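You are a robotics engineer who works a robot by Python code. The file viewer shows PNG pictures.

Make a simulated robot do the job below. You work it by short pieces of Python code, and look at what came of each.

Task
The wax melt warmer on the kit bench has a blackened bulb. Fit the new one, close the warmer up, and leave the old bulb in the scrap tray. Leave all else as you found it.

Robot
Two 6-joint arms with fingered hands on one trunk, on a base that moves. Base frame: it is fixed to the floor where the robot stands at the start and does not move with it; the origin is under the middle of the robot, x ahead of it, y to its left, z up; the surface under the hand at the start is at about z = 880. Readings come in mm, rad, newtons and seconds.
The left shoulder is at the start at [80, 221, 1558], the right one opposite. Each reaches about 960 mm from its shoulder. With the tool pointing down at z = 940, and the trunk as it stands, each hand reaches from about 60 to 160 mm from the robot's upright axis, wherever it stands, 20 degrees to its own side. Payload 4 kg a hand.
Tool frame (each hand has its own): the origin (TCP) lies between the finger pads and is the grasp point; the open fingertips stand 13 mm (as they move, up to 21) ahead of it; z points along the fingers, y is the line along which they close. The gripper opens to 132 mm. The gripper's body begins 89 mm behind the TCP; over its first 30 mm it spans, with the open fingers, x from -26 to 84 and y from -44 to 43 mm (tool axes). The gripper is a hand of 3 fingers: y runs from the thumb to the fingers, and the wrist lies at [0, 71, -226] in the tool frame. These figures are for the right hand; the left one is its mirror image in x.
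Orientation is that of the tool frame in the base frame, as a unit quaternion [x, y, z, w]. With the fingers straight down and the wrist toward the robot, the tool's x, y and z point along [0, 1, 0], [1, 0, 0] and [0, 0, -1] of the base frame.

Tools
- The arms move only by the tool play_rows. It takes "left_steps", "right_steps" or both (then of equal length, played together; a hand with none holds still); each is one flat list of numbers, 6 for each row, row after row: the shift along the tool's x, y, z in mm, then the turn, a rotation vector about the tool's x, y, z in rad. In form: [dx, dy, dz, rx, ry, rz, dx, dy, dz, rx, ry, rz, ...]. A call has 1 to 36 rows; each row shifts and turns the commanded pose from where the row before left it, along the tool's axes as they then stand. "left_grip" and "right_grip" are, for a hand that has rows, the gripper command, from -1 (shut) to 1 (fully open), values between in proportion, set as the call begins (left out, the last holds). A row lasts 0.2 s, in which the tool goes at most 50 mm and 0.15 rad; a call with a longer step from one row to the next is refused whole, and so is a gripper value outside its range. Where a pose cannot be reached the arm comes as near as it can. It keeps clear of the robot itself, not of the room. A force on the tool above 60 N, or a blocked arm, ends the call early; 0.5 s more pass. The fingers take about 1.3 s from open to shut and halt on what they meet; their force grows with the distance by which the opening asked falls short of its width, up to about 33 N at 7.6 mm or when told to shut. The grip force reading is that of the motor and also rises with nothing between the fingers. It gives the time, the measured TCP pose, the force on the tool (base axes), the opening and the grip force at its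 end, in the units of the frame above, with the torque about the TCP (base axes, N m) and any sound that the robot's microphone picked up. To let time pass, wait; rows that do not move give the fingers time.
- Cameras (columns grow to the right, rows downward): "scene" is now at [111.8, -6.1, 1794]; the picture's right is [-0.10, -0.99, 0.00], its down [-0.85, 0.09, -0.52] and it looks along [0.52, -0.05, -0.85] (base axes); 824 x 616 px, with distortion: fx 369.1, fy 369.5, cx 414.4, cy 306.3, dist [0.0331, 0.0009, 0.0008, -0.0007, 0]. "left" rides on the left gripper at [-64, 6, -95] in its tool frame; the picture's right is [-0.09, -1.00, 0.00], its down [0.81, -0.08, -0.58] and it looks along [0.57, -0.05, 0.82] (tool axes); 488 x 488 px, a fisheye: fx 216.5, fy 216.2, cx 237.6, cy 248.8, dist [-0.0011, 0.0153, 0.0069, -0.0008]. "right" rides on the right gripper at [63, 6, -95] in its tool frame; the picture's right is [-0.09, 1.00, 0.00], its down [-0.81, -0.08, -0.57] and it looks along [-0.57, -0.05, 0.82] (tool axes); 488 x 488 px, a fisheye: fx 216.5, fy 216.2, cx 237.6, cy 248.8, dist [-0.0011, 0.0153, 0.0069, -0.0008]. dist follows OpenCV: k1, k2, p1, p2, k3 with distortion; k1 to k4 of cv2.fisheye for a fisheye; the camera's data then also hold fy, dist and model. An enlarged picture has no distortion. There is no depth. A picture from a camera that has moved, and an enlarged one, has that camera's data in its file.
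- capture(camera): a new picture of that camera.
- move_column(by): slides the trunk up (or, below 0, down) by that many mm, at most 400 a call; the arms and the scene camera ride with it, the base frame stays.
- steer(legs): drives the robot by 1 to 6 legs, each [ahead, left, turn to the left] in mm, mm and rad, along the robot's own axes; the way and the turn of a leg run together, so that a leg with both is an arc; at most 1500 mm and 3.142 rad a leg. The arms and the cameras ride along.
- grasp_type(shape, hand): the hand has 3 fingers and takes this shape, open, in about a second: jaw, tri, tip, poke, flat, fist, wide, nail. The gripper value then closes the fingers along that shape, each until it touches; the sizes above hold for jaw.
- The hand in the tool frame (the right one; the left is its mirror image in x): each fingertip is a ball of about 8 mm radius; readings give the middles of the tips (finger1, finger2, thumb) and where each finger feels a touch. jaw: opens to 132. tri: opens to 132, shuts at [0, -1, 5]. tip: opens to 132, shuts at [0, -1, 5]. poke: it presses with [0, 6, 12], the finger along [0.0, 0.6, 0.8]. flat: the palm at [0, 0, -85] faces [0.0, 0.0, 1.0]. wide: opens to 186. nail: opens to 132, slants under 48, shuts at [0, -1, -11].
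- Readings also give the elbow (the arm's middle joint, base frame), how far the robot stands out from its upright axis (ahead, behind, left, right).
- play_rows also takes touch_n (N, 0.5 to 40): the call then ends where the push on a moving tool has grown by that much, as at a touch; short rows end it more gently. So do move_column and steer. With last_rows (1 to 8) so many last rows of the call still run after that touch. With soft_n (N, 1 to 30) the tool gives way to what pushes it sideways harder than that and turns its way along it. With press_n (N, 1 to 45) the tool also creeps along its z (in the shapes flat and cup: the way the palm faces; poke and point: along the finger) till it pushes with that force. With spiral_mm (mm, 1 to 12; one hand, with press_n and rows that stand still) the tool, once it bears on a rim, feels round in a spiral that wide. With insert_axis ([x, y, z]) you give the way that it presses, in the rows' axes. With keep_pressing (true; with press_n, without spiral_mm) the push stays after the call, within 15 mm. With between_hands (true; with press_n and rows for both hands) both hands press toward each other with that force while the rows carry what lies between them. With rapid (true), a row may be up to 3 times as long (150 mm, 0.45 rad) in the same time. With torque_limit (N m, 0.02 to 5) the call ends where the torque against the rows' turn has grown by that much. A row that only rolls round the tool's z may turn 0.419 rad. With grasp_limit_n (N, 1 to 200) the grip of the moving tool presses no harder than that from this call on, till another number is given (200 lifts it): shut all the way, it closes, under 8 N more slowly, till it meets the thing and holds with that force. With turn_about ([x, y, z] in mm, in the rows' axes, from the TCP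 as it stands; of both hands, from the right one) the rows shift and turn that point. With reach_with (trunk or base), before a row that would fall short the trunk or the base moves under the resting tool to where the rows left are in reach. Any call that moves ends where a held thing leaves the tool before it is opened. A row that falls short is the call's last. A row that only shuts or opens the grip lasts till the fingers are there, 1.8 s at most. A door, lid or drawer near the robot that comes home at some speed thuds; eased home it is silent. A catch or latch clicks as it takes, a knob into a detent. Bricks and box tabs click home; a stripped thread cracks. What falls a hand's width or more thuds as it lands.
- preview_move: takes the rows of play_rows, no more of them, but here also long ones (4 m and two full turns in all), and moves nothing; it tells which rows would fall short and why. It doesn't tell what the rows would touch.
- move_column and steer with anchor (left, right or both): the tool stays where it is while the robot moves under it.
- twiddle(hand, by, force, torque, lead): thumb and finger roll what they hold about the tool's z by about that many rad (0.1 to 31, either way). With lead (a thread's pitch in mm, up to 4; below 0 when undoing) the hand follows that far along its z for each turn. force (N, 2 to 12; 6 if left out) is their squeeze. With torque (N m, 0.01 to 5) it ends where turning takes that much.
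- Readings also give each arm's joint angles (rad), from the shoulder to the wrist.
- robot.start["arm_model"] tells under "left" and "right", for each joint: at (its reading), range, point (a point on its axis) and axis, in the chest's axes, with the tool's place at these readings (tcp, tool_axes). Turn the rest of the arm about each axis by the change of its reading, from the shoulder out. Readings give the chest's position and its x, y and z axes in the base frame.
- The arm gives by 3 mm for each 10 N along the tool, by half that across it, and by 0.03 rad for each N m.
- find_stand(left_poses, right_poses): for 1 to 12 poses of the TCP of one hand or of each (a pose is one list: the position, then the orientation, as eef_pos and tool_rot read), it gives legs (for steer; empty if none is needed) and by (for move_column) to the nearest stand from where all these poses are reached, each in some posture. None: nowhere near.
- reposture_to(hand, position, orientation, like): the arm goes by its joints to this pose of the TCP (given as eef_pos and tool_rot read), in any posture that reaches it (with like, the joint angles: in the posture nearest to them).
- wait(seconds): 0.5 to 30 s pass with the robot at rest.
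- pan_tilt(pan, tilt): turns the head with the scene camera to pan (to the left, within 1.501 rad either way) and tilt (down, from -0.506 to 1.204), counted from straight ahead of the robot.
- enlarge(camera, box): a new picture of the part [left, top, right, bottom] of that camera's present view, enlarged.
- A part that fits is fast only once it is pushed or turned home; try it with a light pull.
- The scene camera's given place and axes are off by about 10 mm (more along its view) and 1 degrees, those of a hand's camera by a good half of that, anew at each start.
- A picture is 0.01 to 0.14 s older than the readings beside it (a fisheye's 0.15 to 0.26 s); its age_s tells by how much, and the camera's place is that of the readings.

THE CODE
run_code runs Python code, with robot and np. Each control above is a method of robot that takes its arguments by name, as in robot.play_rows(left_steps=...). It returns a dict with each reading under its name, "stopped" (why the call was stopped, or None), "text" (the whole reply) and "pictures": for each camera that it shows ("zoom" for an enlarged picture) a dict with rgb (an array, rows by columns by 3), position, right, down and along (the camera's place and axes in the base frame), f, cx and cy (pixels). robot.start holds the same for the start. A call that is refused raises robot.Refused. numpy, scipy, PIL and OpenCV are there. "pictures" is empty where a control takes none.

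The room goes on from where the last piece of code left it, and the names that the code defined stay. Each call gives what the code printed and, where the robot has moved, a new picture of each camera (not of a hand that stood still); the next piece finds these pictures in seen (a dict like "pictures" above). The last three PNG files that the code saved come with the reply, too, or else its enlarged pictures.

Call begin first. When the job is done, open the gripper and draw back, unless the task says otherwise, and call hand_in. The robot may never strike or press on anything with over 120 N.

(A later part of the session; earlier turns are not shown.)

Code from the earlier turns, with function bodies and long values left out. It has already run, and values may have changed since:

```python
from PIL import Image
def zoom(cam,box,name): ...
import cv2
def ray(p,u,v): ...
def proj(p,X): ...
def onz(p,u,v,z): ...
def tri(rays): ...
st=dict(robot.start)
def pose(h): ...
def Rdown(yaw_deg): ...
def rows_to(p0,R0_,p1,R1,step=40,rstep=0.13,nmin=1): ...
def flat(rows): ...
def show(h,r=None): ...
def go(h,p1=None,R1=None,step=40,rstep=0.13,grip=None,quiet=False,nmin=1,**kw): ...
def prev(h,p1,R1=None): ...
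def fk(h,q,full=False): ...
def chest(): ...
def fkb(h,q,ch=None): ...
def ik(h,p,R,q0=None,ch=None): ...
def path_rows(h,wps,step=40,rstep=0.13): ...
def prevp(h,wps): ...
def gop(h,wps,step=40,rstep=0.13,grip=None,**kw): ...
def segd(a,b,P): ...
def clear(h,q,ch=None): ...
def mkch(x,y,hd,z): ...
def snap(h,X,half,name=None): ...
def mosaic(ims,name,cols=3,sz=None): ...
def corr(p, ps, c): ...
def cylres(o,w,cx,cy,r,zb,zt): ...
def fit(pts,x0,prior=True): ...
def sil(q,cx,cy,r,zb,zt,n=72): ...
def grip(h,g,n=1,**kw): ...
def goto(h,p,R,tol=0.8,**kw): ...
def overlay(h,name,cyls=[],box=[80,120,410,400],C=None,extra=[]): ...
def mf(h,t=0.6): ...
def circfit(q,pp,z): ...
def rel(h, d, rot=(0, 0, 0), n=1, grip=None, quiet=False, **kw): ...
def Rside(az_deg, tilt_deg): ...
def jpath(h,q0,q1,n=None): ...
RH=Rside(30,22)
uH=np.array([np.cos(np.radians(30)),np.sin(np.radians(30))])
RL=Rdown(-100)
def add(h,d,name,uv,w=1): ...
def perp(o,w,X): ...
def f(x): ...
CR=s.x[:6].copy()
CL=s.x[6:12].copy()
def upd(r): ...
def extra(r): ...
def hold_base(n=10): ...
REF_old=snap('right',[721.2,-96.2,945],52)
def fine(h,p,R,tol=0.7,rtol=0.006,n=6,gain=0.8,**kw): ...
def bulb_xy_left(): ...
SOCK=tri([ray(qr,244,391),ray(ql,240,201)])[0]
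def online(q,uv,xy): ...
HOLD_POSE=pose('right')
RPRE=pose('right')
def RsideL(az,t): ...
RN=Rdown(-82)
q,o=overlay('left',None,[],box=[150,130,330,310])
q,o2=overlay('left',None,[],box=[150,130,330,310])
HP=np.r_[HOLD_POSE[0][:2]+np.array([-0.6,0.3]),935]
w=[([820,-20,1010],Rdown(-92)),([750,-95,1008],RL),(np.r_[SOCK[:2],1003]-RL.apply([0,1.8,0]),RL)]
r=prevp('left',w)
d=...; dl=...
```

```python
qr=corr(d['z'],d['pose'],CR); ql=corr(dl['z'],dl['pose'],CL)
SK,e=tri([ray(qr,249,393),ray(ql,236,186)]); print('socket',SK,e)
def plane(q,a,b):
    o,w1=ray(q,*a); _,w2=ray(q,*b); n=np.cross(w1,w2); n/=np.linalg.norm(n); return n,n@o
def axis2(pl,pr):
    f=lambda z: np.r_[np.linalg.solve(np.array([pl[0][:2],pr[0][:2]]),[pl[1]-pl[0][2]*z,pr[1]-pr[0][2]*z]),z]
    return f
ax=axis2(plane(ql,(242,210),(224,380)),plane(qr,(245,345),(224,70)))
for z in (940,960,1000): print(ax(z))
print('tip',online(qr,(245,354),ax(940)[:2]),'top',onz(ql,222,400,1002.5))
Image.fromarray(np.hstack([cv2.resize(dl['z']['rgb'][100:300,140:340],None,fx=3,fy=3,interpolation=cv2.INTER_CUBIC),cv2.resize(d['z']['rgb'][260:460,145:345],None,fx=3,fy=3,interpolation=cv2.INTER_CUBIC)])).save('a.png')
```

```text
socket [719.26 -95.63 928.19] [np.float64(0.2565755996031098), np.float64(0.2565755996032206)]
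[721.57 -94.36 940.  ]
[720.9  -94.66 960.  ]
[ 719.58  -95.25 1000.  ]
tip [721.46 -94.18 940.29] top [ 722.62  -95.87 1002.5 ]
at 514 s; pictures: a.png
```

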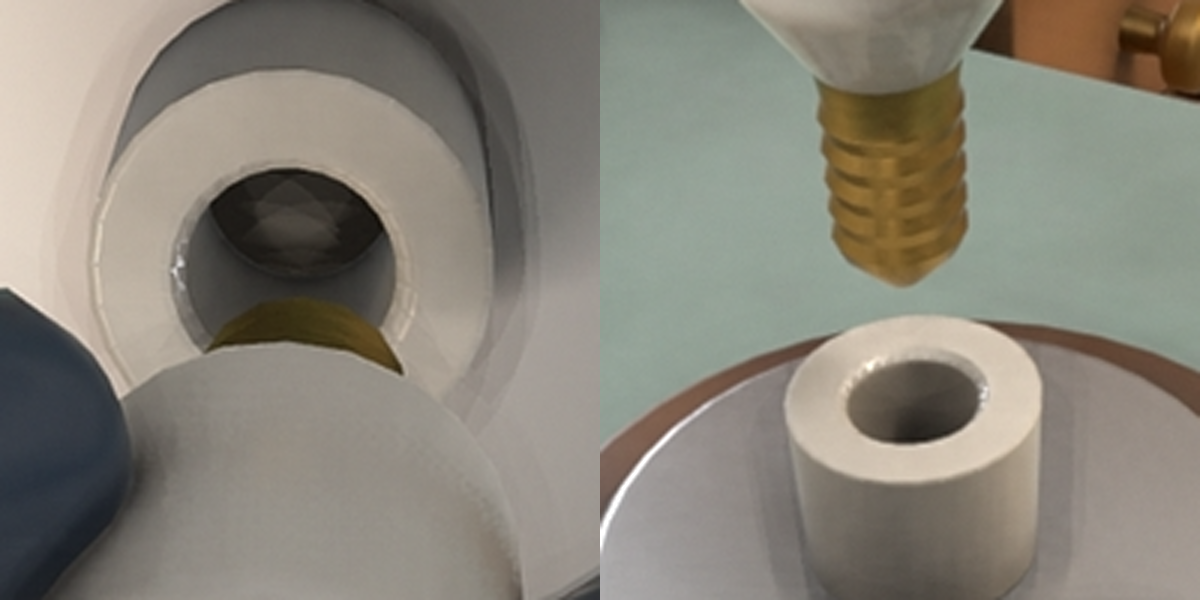

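```python
fine('left',np.array([719.3,-94.9,982.5]),RL,touch_n=2,tol=0.6)
mf('left'); print(bulb_xy_left())
d=snap('right',[719.3,-95.6,935],35); dl=snap('left',[719.3,-95.6,935],35)
ims=[]
for dd,C in ((dl,CL),(d,CR)):
    q=corr(dd['z'],dd['pose'],C); o=q['rgb'].copy()
    for z in (928.2,935,945): cv2.polylines(o,[np.round(sil(q,SK[0],SK[1],6.3,z,z+.01)).astype(np.int32)],True,(0,0,255),1)
    ims.append(o)
mosaic(ims,'a.png',cols=2)
```

```text
fine 5 left pos [720.3 -94.  981.8] z [0.002, 0.004, -1.0] y [-0.173, -0.985, -0.004] F [-0.3, -0.3, 0.2] T [0.01, 0.02, -0.01] gap 19.0 gf 6.8 stop None
(array([-1.2 ,  1.65]), array([718.74, -95.9 , 976.89]))
at 520 s; pictures: scene, left, a.png
```

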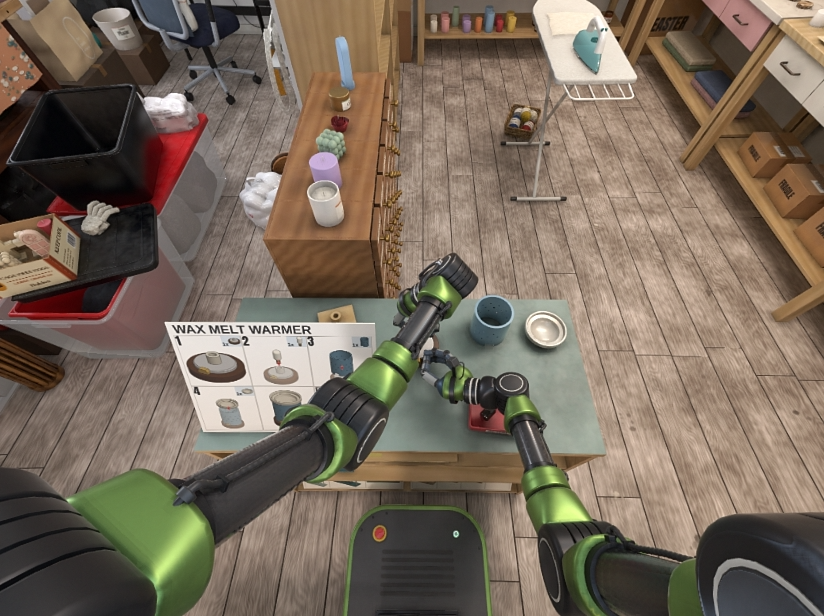

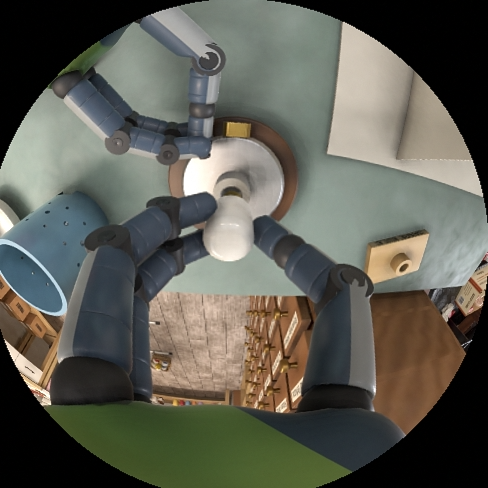

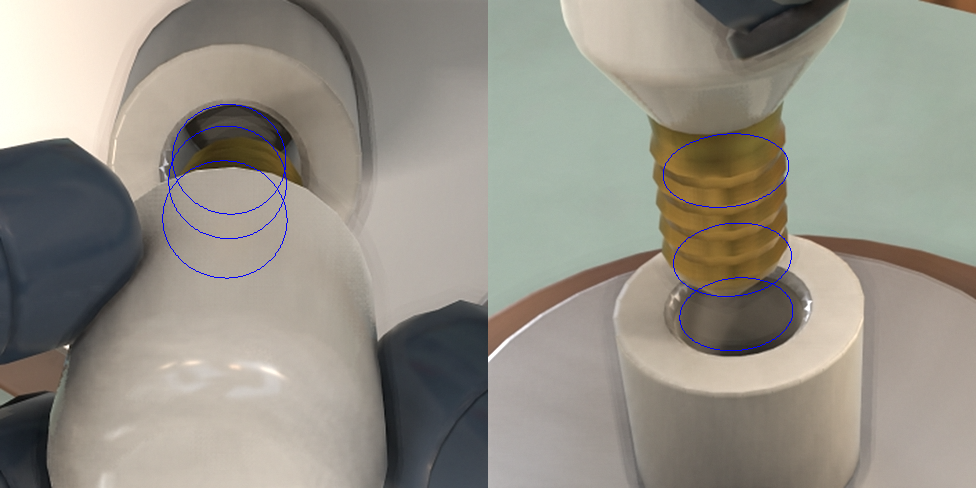

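```python
rel('left',[-0.8,-1.0,-2],n=3,touch_n=2)
r=rel('left',[0,0,-10],n=14,touch_n=2); print(mf('left'),bulb_xy_left())
def look2(name='a.png'):
    d=snap('right',[719.3,-95.6,950],70); dl=snap('left',[719.3,-95.6,945],60)
    ims=[]
    for dd,C in ((dl,CL),(d,CR)):
        q=corr(dd['z'],dd['pose'],C); o=q['rgb'].copy()
        cv2.polylines(o,[np.round(proj(q,[[SK[0],SK[1],928],[SK[0],SK[1],990]])).astype(np.int32)],False,(0,0,255),1)
        ims.append(o)
    mosaic(ims,name,cols=2); return dl,d
dl,d=look2()
```

```text
left pos [718.2 -94.9 982.2] z [0.002, 0.004, -1.0] y [-0.173, -0.985, -0.004] F [-0.5, -0.3, -0.1] T [0.01, 0.04, 0.02] gap 19.0 gf 6.9 stop None
left pos [717.8 -95.7 975.7] z [0.002, 0.004, -1.0] y [-0.173, -0.985, -0.004] F [-0.5, -0.9, 0.4] T [-0.02, 0.0, -0.02] gap 19.3 gf 7.1 stop stopped in row 12 (left hand): the force on the tool changed by as much as was asked; the commanded pose now lies on the row's line, as far along as the tool got
[0.58 0.09 0.06] (array([-1.11,  1.46]), array([716.46, -96.92, 970.79]))
at 524 s; pictures: scene, left, a.png
```

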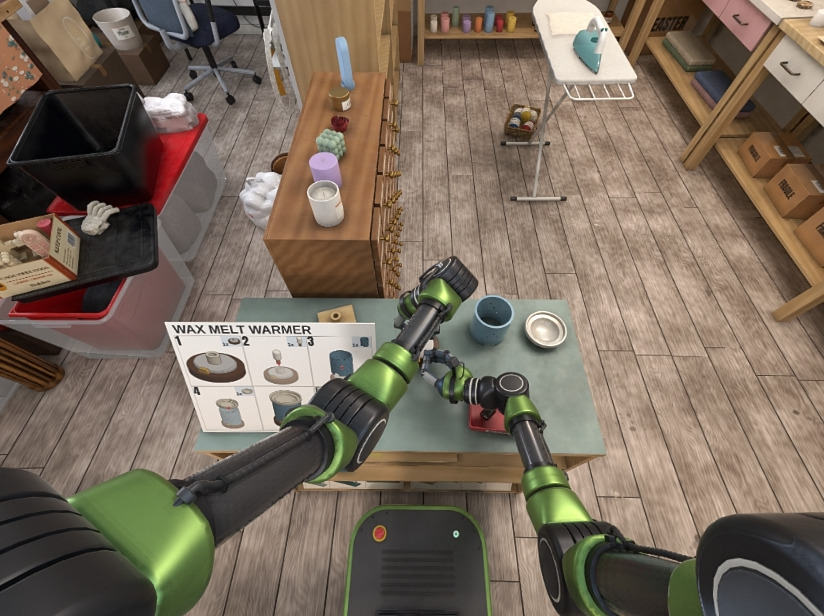

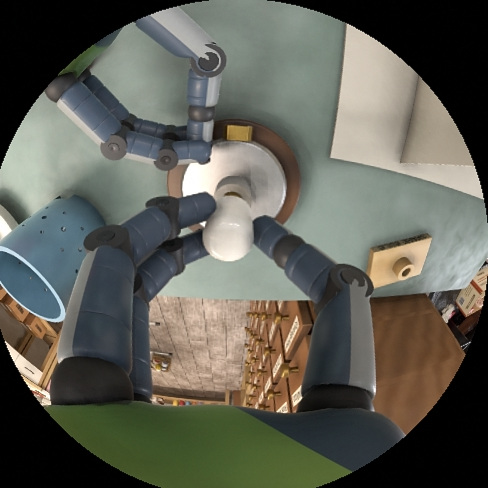

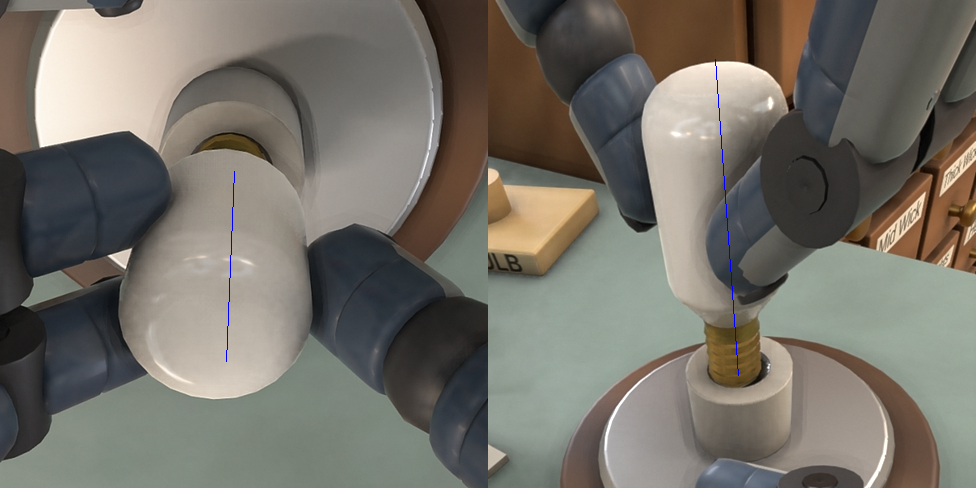

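```python
rel('left',[2.0,1.2,0],n=3); print(mf('left'),bulb_xy_left())
r=upd(robot.play_rows(left_steps=[0.]*6*6,press_n=2.5)); show('left'); print(extra(r),mf('left'),bulb_xy_left(),st['right_mean force'])
dl,d=look2()
```

```text
left pos [719.7 -94.1 975.7] z [0.002, 0.004, -1.0] y [-0.173, -0.985, -0.004] F [-0.1, -0.6, -0.2] T [0.01, 0.05, 0.02] gap 19.3 gf 6.7 stop None
[ 0.16 -0.17  0.22] (array([-1.85,  1.74]), array([717.69, -95.68, 970.79]))
left pos [719.4 -93.9 970.4] z [0.002, 0.004, -1.0] y [-0.173, -0.985, -0.004] F [-0.2, -0.9, 1.2] T [-0.02, 0.01, 0.01] gap 19.3 gf 7.5 stop None
[] [0.21 0.13 2.68] (array([-0.68,  1.72]), array([718.24, -95.57, 965.4 ])) [0.08, 0.43, 10.34]
at 528 s; pictures: scene, left, a.png
```

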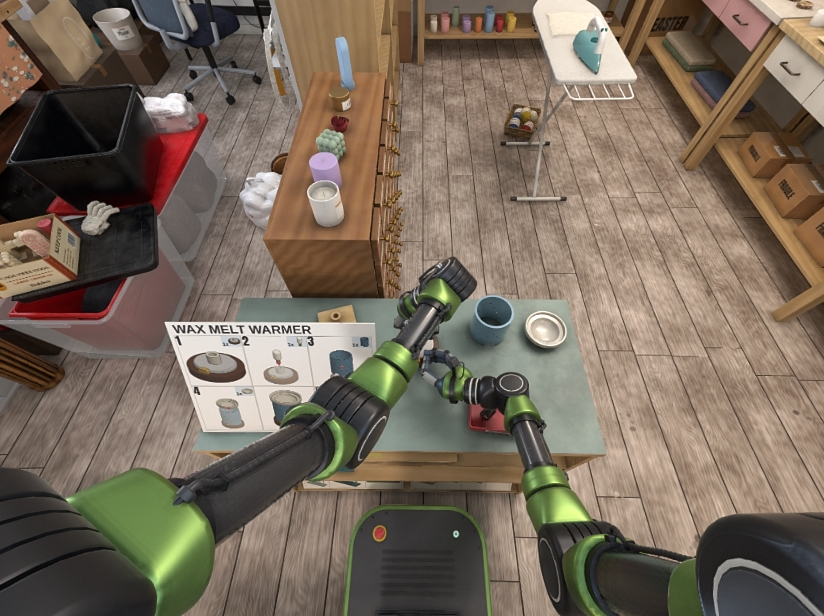

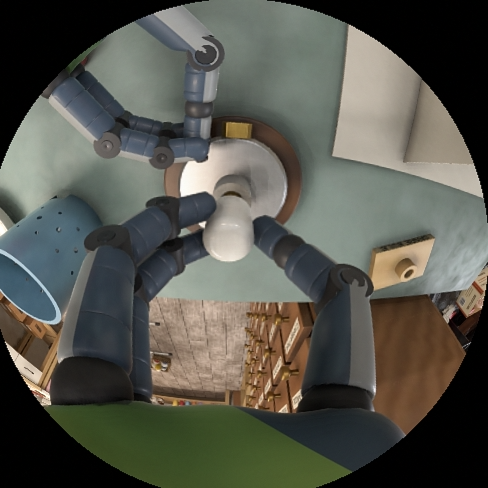

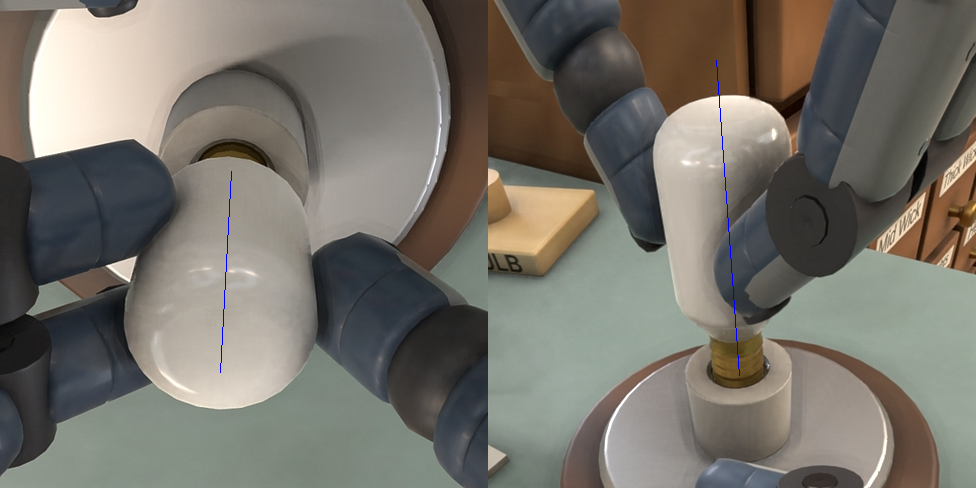

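```python
def toph(d,rgb=None):
    # height of the bulb's upper silhouette on the socket axis, from the right camera
    pass
r=upd(robot.twiddle(hand='left',by=6.28,force=6,lead=2.8))
print(r['stopped'],extra(r)); show('left'); show('right')
mf('left'); dl,d=look2()
```

```text
None ['fingers rolled: 6.283', 'strokes: 6']
left pos [718.  -94.9 966.2] z [-0.004, 0.005, -1.0] y [-0.938, -0.348, 0.002] F [0.2, 0.6, 0.8] T [0.02, -0.01, -0.02] gap 27.1 gf 0.1 stop None
right pos [ 672.2 -116.5  920.4] z [0.806, 0.463, -0.369] y [0.498, -0.867, 0.002] F [-0.8, -0.5, 10.1] T [0.04, 0.0, -0.02] gap 0.0 gf 19.9 stop None
at 573 s; pictures: scene, left, a.png
```

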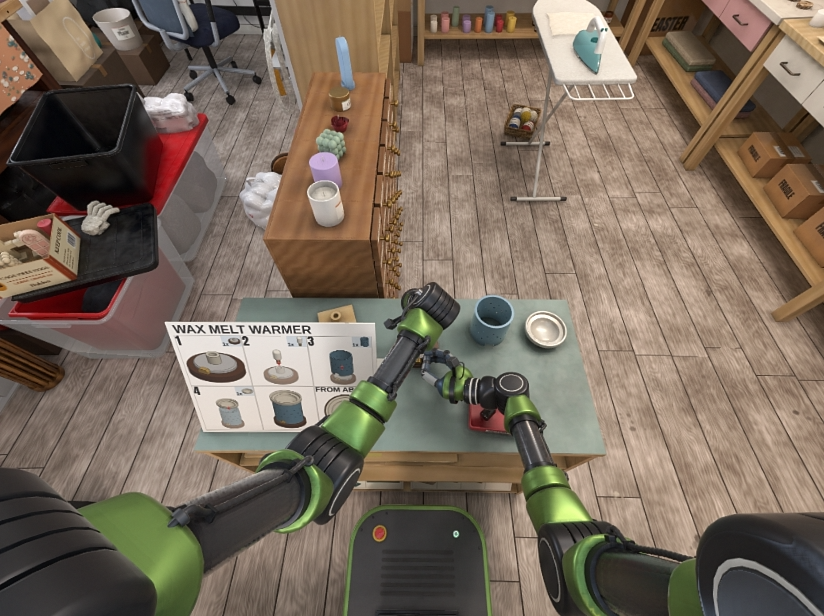

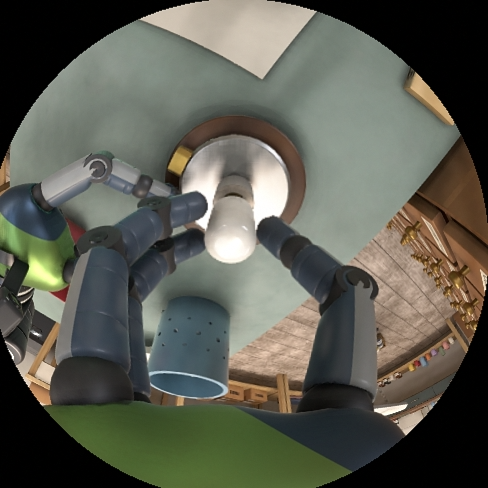

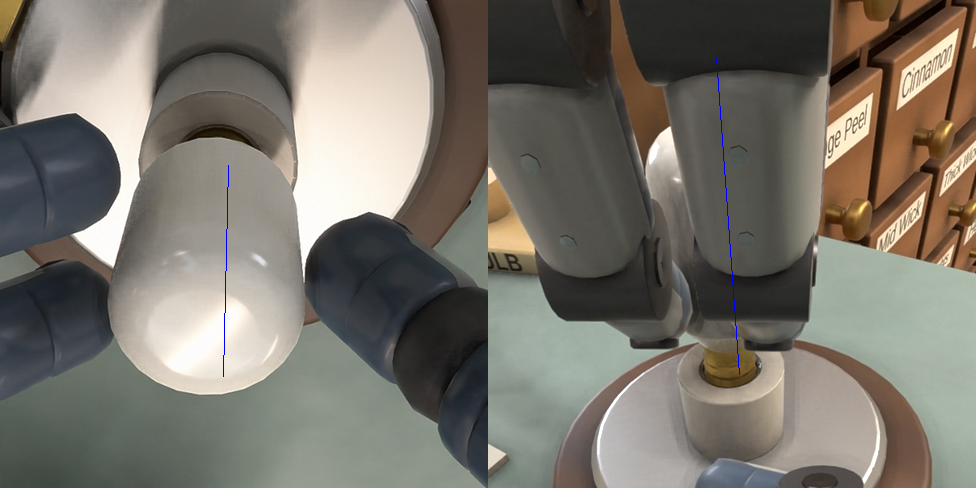

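```python
def recentre(z,xy,yaw=-92):
    R=Rdown(yaw)
    grip('left',-0.4)
    go('left',np.r_[xy,z]-R.apply([0,1.8,0]),R,step=5,rstep=0.1,quiet=True)
    fine('left',np.r_[xy,z]-R.apply([0,1.8,0]),R,n=4)
    mf('left')
def measure(name='a.png'):
    d=snap('right',[719,-96,945],52); dl=snap('left',[719,-96,940],60)
    mosaic([REF_old['z']['rgb'],d['z']['rgb'],dl['z']['rgb']],name,cols=3); return d,dl
recentre(966.5,np.array([717.8,-95.5]))
d,dl=measure()
```

```text
gap 38.9 gf 0.1 tips [[-11.9, 27.0, 4.7], [12.1, 26.4, 4.7], [-0.3, -28.6, 4.6]] F [-0.4, 0.7, 0.0] T [0.0, 0.03, -0.01] None []
fine 3 left pos [716.5 -93.2 967.3] z [-0.006, 0.002, -1.0] y [-0.036, -0.999, -0.002] F [0.0, 0.0, 0.6] T [-0.01, -0.01, -0.01] gap 39.1 gf 0.0 stop None
at 580 s; pictures: scene, left, a.png
```

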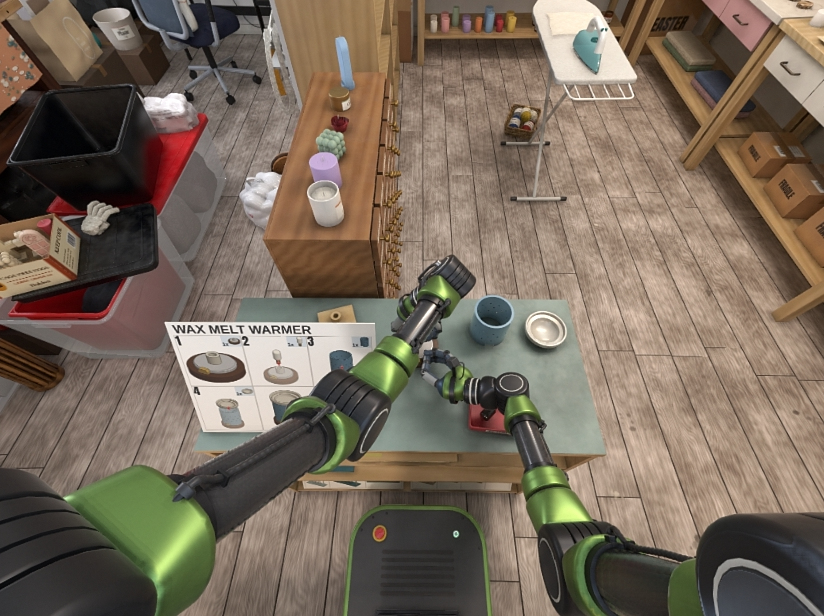

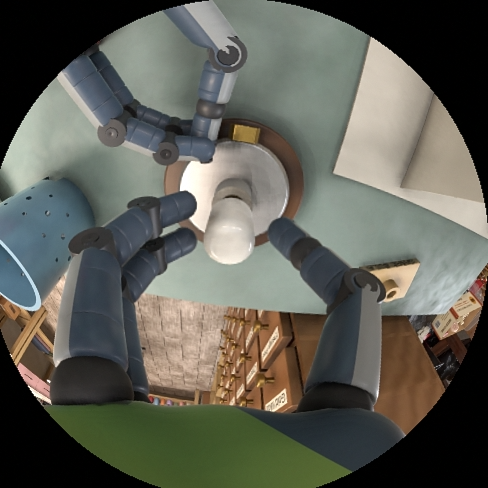

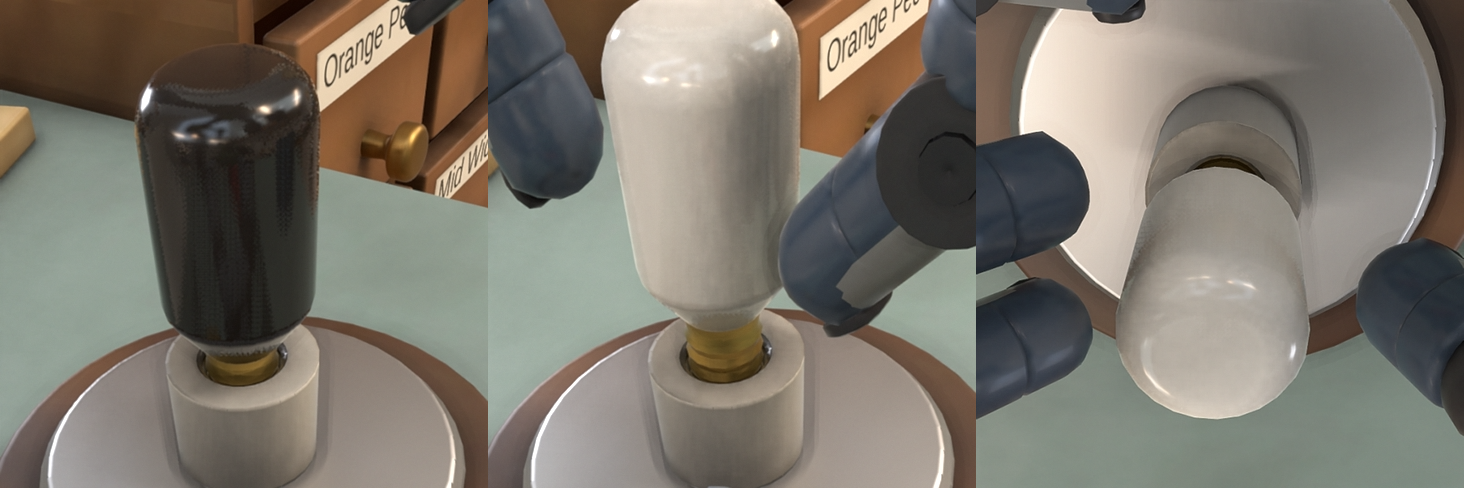

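```python
grip('left',-0.55); grip('left',-1,grasp_limit_n=6); b=bulb_xy_left(); print(b)
r=upd(robot.twiddle(hand='left',by=6.28,force=6,lead=2.8))
print(r['stopped'],extra(r)); show('left'); show('right')
recentre(964,np.array([717.8,-95.3]))
d,dl=measure()
```

```text
gap 30.4 gf 0.2 tips [[-12.5, 23.2, 5.5], [12.2, 21.8, 4.4], [-0.2, -23.6, 3.6]] F [-0.1, -0.1, -0.3] T [0.0, 0.0, 0.04] None []
gap 17.7 gf 4.3 tips [[-12.5, 17.1, 4.9], [12.4, 16.4, 6.0], [-0.1, -18.1, 4.2]] F [0.0, 0.3, -0.6] T [0.0, -0.02, 0.03] None ['left_touch: [[-8.0, 10.9, 4.8], [6.7, 12.6, 6.2], [-1.3, -11.4, 3.8]]']
(array([0.32, 1.47]), array([716.84, -94.87, 962.4 ]))
None ['fingers rolled: 6.283', 'strokes: 7']
left pos [720.2 -92.2 963.3] z [-0.006, 0.001, -1.0] y [-0.881, -0.473, 0.005] F [-0.3, -0.1, -0.3] T [0.01, 0.0, 0.0] gap 27.3 gf 0.1 stop None
right pos [ 672.6 -116.4  920.4] z [0.806, 0.463, -0.369] y [0.498, -0.867, 0.002] F [-0.7, -0.4, 9.9] T [0.04, 0.0, -0.02] gap 0.0 gf 20.3 stop None
gap 38.4 gf 0.0 tips [[-11.8, 27.5, 5.3], [12.4, 26.6, 4.3], [-0.2, -28.0, 4.0]] F [-0.9, 0.2, -0.6] T [0.01, 0.02, 0.01] None []
fine 3 left pos [718.3 -93.5 963.9] z [0.002, -0.002, -1.0] y [-0.036, -0.999, 0.002] F [0.1, 1.0, -0.4] T [-0.02, -0.02, -0.02] gap 38.4 gf 0.0 stop None
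at 634 s; pictures: scene, left, a.png
```

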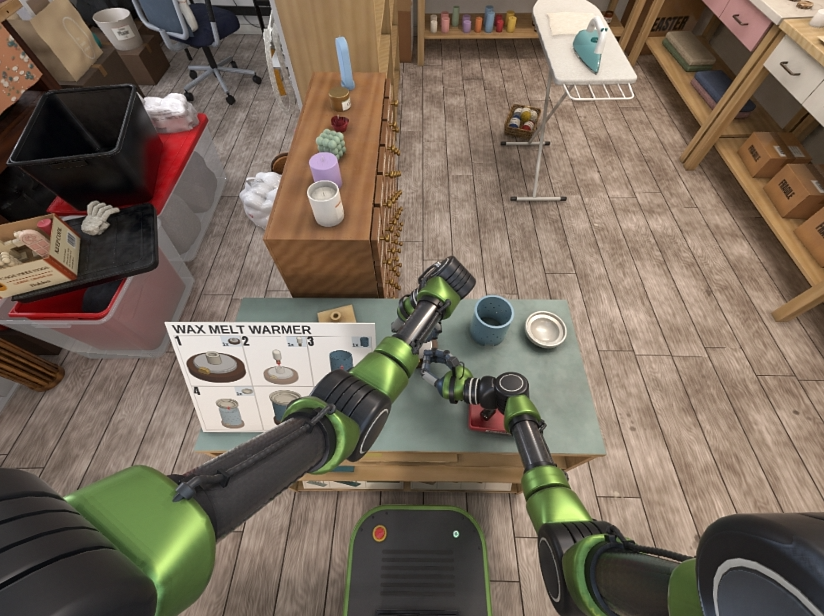

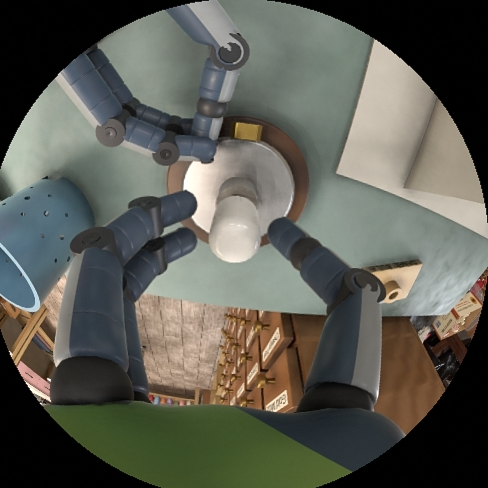

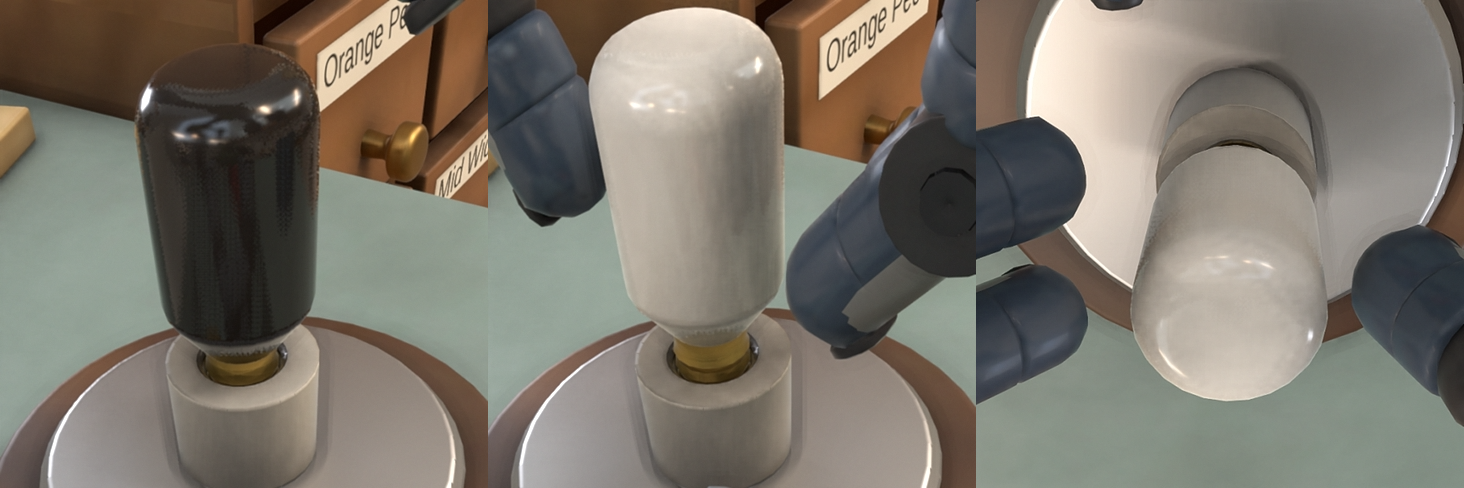

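```python
recentre(963.5,np.array([718.3,-93.6]))
grip('left',-0.55); grip('left',-1,grasp_limit_n=6); b=bulb_xy_left(); print(b)
r=upd(robot.twiddle(hand='left',by=4.18,force=6,lead=2.8))
print(r['stopped'],extra(r)); show('left'); show('right')
recentre(962,np.array([718.3,-93.6]))
d,dl=measure()
```

```text
gap 38.4 gf 0.0 tips [[-11.8, 27.5, 5.3], [12.4, 26.6, 4.3], [-0.2, -28.0, 4.0]] F [-0.4, -0.2, -0.9] T [-0.03, 0.01, -0.01] None []
fine 3 left pos [718.2 -92.8 962.3] z [0.002, -0.0, -1.0] y [-0.036, -0.999, -0.0] F [0.3, 0.3, -0.5] T [-0.03, 0.04, -0.02] gap 38.4 gf 0.0 stop None
gap 29.0 gf 0.1 tips [[-12.1, 22.6, 4.5], [11.7, 23.4, 5.5], [0.5, -23.6, 4.4]] F [0.2, 0.2, 1.0] T [-0.01, 0.0, -0.03] None []
gap 20.6 gf 4.6 tips [[-11.8, 16.3, 4.5], [12.2, 15.0, 4.4], [-0.1, -19.5, 4.4]] F [0.0, -1.2, 0.9] T [-0.02, 0.01, 0.03] None ['left_touch: [[-8.0, 10.9, 5.2], [7.9, 9.4, 5.3], [0.9, -13.9, 3.7]]']
(array([-0.68, -0.3 ]), array([717.34, -92.58, 956.9 ]))
None ['fingers rolled: 4.189', 'strokes: 5']
left pos [717.1 -91.4 961.4] z [0.004, 0.007, -1.0] y [-0.88, -0.476, -0.007] F [-0.6, 0.2, 0.0] T [0.01, -0.03, -0.01] gap 29.1 gf 0.1 stop None
right pos [ 672.6 -116.4  920.3] z [0.806, 0.463, -0.369] y [0.498, -0.867, 0.002] F [0.3, -0.5, 10.8] T [0.06, -0.03, -0.02] gap 0.0 gf 20.2 stop None
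gap 38.8 gf 0.0 tips [[-12.4, 27.0, 6.4], [11.7, 28.2, 4.5], [0.2, -28.9, 3.8]] F [-0.8, -0.5, 0.4] T [0.02, 0.02, 0.02] None []
fine 1 left pos [718.6 -91.5 961.9] z [-0.002, -0.002, -1.0] y [-0.036, -0.999, 0.002] F [-0.5, 0.6, 0.1] T [0.02, 0.02, -0.02] gap 39.0 gf 0.1 stop None
at 677 s; pictures: scene, a.png
```

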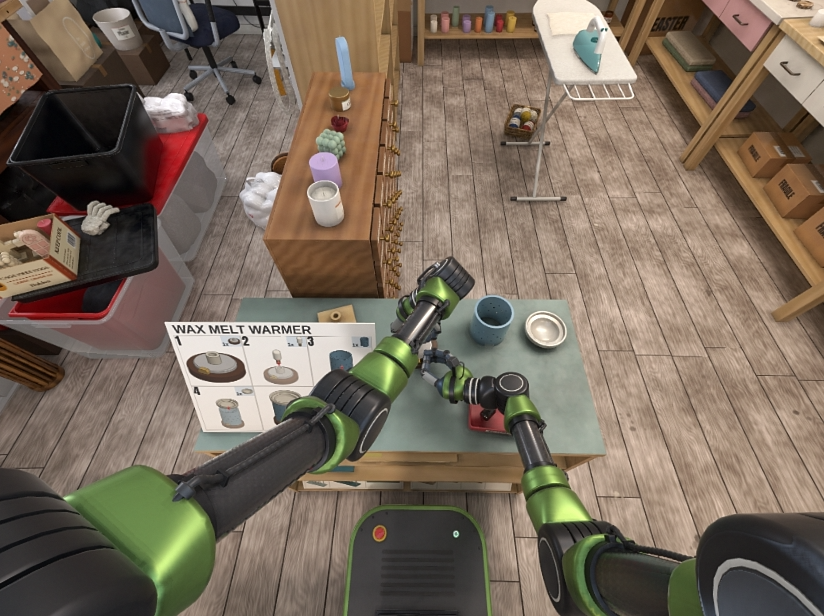

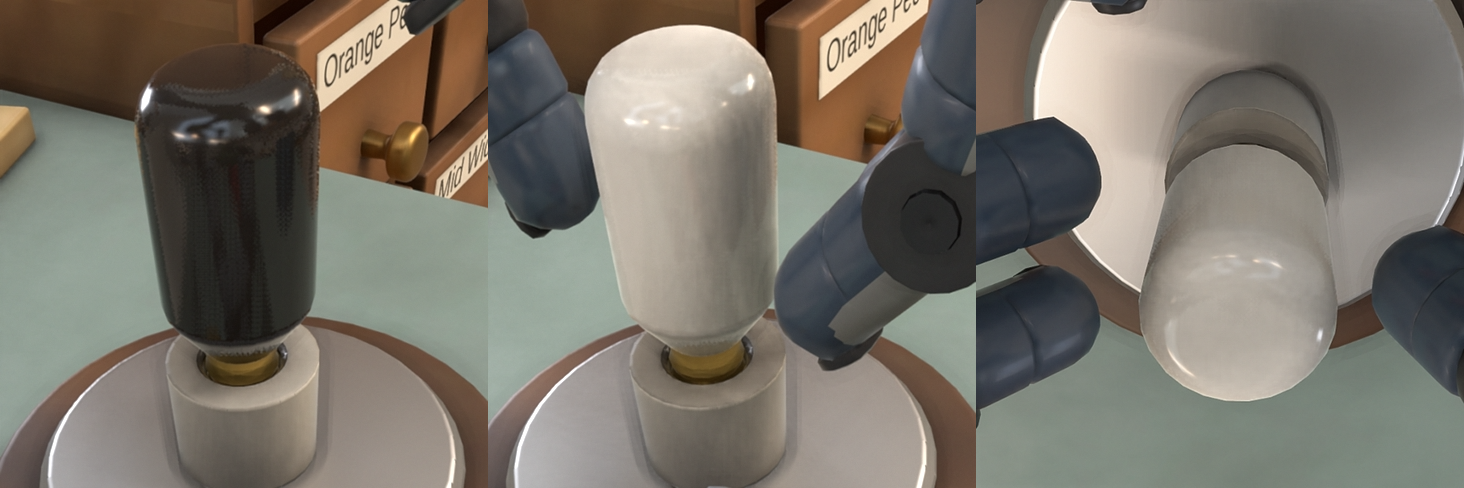

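```python
def tz(n=6):
    v=[]
    for i in range(n):
        r=upd(robot.play_rows(left_steps=[0.]*6)); v.append(r['left_torque'][2])
    return round(float(np.mean(v)),3)
def stroke(F=7,nseg=4,seg=0.25,lim=0.12):
    grip('left',-0.55); grip('left',-1,grasp_limit_n=F); grip('left',-1); b=bulb_xy_left(); print(b)
    c=[float(b[0][0]),float(b[0][1]),0.] if b else [0,1.5,0.]
    out=[tz()]
    for k in range(nseg):
        r=upd(robot.play_rows(left_steps=[0,0,0.0,0,0,seg/5]*5,turn_about=c,torque_limit=lim))
        out.append(tz()); 
        if r['stopped'] or extra(r): print(r['stopped'],extra(r))
        if r['stopped'] or out[-1]>0.1: break
    print('Tz',out); show('left'); return out
out=stroke()
```

```text
gap 28.1 gf 0.0 tips [[-11.5, 21.8, 5.3], [12.3, 21.8, 5.0], [-0.1, -23.6, 3.3]] F [-0.5, 0.4, 0.2] T [0.01, 0.0, -0.01] None []
gap 19.7 gf 4.4 tips [[-12.4, 15.8, 5.2], [12.0, 13.6, 6.0], [-0.5, -20.4, 3.5]] F [0.6, -0.8, 0.4] T [0.03, 0.0, -0.01] None ['left_touch: [[-9.3, 9.8, 5.1], [7.6, 8.8, 5.0], [-0.1, -12.5, 3.3]]']
gap 18.6 gf 5.0 tips [[-12.4, 15.8, 5.2], [12.0, 13.6, 6.0], [-0.5, -20.4, 3.5]] F [0.6, 0.6, -0.1] T [0.0, 0.03, 0.01] None ['left_touch: [[-9.2, 9.6, 4.4], [6.4, 9.0, 4.8], [0.0, -14.6, 3.7]]']
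(array([-1.56, -1.17]), array([717.47, -90.98, 956.8 ]))
Tz [0.013, 0.018, 0.023, 0.037, 0.032]
left pos [717.3 -94.2 960.4] z [-0.006, -0.006, -1.0] y [-0.859, -0.512, 0.008] F [-1.6, -0.3, -1.0] T [0.02, 0.02, 0.05] gap 18.2 gf 4.7 stop None
at 694 s; pictures: scene, left
```

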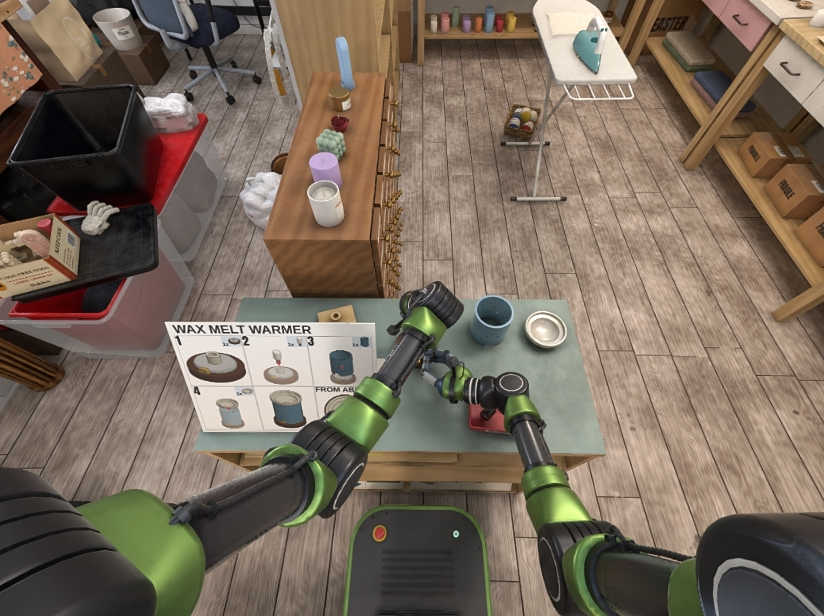

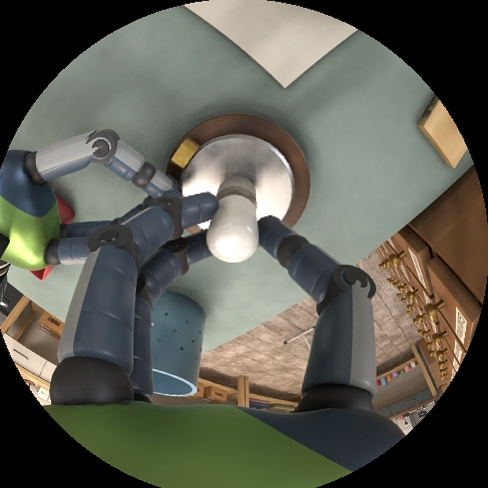

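```python
d_prev=d
recentre(961.5,np.array([717.5,-91.8]))
d,dl=measure('b.png')
def crop(dd,k=5): return cv2.resize(dd['z']['rgb'][310:410,170:290],None,fx=k*0.8,fy=k*0.8,interpolation=cv2.INTER_CUBIC)
Image.fromarray(np.hstack([crop(REF_old),crop(d_prev),crop(d)])).save('a.png')
```

```text
gap 38.5 gf 0.0 tips [[-11.9, 26.8, 4.9], [12.0, 26.8, 4.5], [0.9, -28.5, 4.0]] F [-0.7, -0.2, 0.3] T [0.02, -0.02, -0.02] None []
fine 3 left pos [716.9 -91.1 960. ] z [-0.0, -0.004, -1.0] y [-0.028, -1.0, 0.004] F [-0.7, 0.2, -0.2] T [0.01, -0.01, -0.01] gap 38.4 gf 0.2 stop None
at 702 s; pictures: scene, left, b.png, a.png
```

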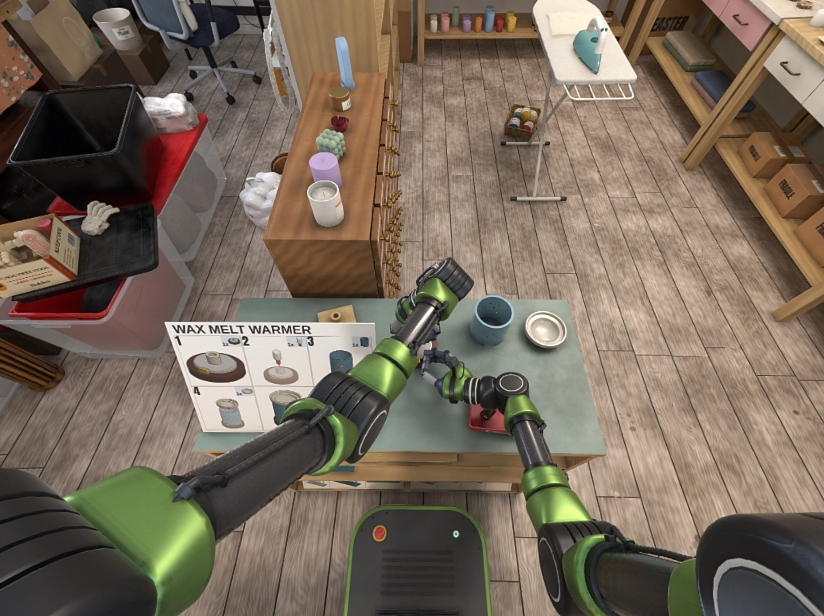

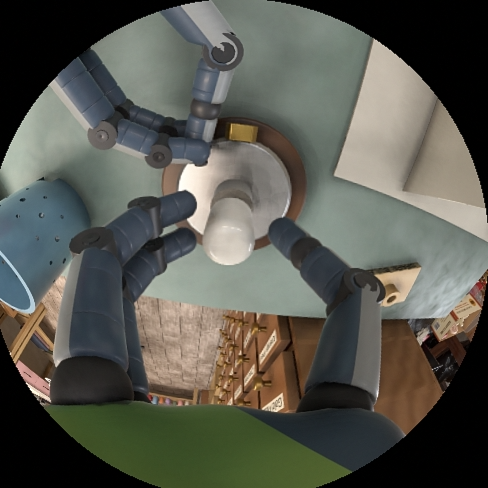

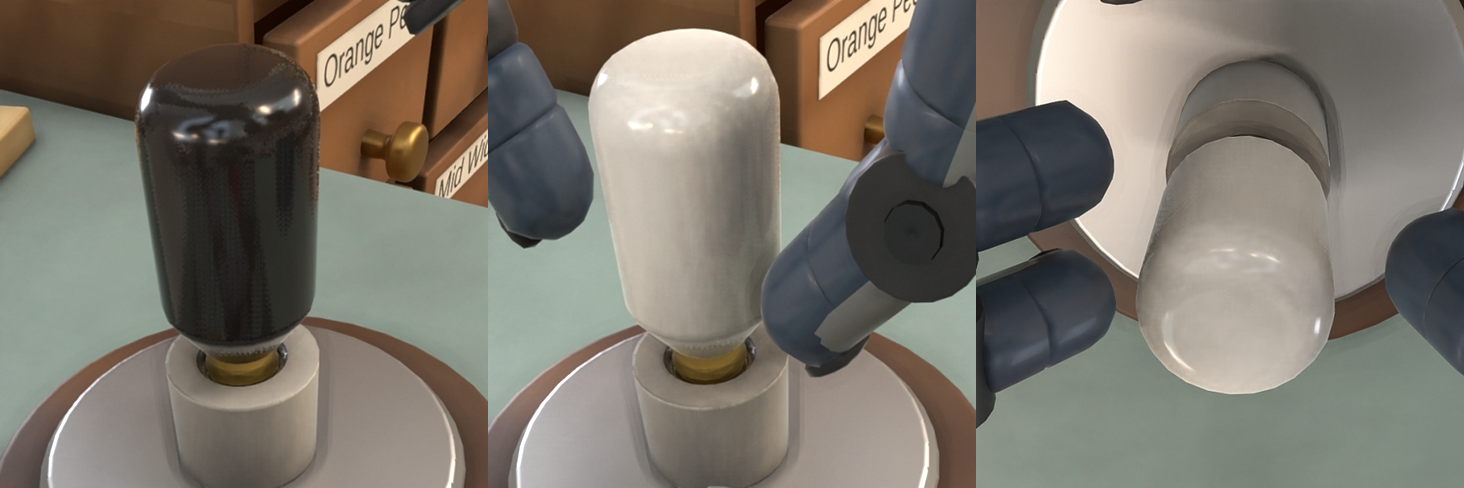

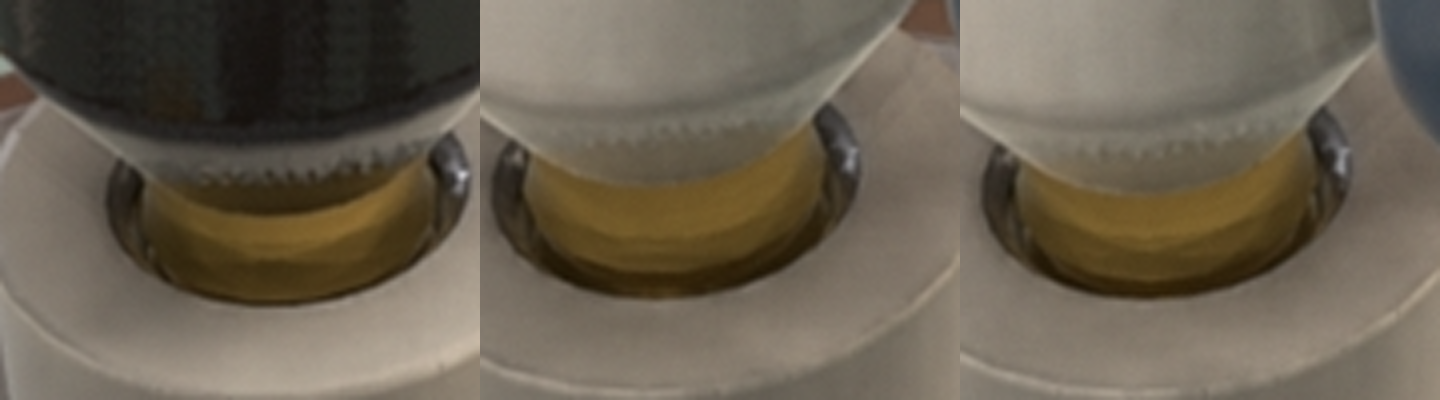

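```python
def stroke(F=7,nseg=4,seg=0.25,lim=0.12,stop=0.1):
    grip('left',-0.55); grip('left',-1,grasp_limit_n=F); grip('left',-1,n=5); b=bulb_xy_left(); print(b)
    c=[float(b[0][0]),float(b[0][1]),0.] if b else [0,1.5,0.]
    out=[tz()]
    for k in range(nseg):
        r=upd(robot.play_rows(left_steps=[0,0,0.0,0,0,seg/5]*5,turn_about=c,torque_limit=lim))
        sp=r['stopped']
        if sp or extra(r): print(k,sp,extra(r),r['left_torque'])
        out.append(tz())
        if sp or out[-1]>stop: break
    print('Tz',out); show('left'); show('right'); return out
d_prev=d
out=stroke()
recentre(961.0,np.array([717.2,-92.3]))
d,dl=measure('b.png')
Image.fromarray(np.hstack([crop(REF_old),crop(d_prev),crop(d)])).save('a.png')
```

```text
gap 27.9 gf 0.0 tips [[-12.0, 21.9, 5.3], [11.1, 23.0, 5.2], [0.4, -22.8, 3.9]] F [0.0, -0.8, -0.2] T [-0.02, 0.02, 0.01] None []
gap 18.5 gf 6.8 tips [[-11.7, 16.9, 4.3], [12.0, 17.1, 5.3], [0.7, -16.2, 3.8]] F [-0.3, 1.1, -0.1] T [0.01, -0.02, -0.01] None ['left_touch: [[-8.5, 12.2, 4.8], [7.8, 11.9, 5.6], [-0.2, -10.3, 4.5]]']
gap 18.5 gf 6.9 tips [[-11.7, 16.9, 4.3], [12.0, 17.1, 5.3], [0.7, -16.2, 3.8]] F [-0.4, 0.1, -0.5] T [-0.03, 0.0, -0.03] None ['left_touch: [[-8.4, 11.8, 5.5], [8.0, 12.4, 5.4], [-0.3, -11.7, 4.3]]']
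(array([0.08, 1.87]), array([717.43, -91.79, 954.61]))
Tz [-0.003, 0.022, 0.007, 0.018, 0.012]
left pos [719.4 -90.9 960.6] z [-0.003, -0.001, -1.0] y [-0.859, -0.512, 0.003] F [-1.9, -0.9, -2.1] T [0.0, 0.01, 0.02] gap 17.6 gf 7.2 stop None
right pos [ 673.6 -115.6  920.7] z [0.806, 0.463, -0.369] y [0.498, -0.867, 0.002] F [0.7, 1.4, 10.3] T [0.04, -0.04, -0.01] gap 0.0 gf 20.1 stop None
gap 38.0 gf 0.0 tips [[-12.5, 28.7, 6.0], [11.7, 27.0, 5.9], [-0.1, -29.3, 3.3]] F [-0.4, -0.6, -0.3] T [-0.01, -0.02, 0.02] None []
fine 1 left pos [717.8 -90.6 960.8] z [-0.002, 0.0, -1.0] y [-0.034, -0.999, 0.0] F [-0.2, 0.0, 0.8] T [0.0, 0.02, -0.02] gap 38.0 gf 0.1 stop None
at 727 s; pictures: scene, b.png, a.png
```

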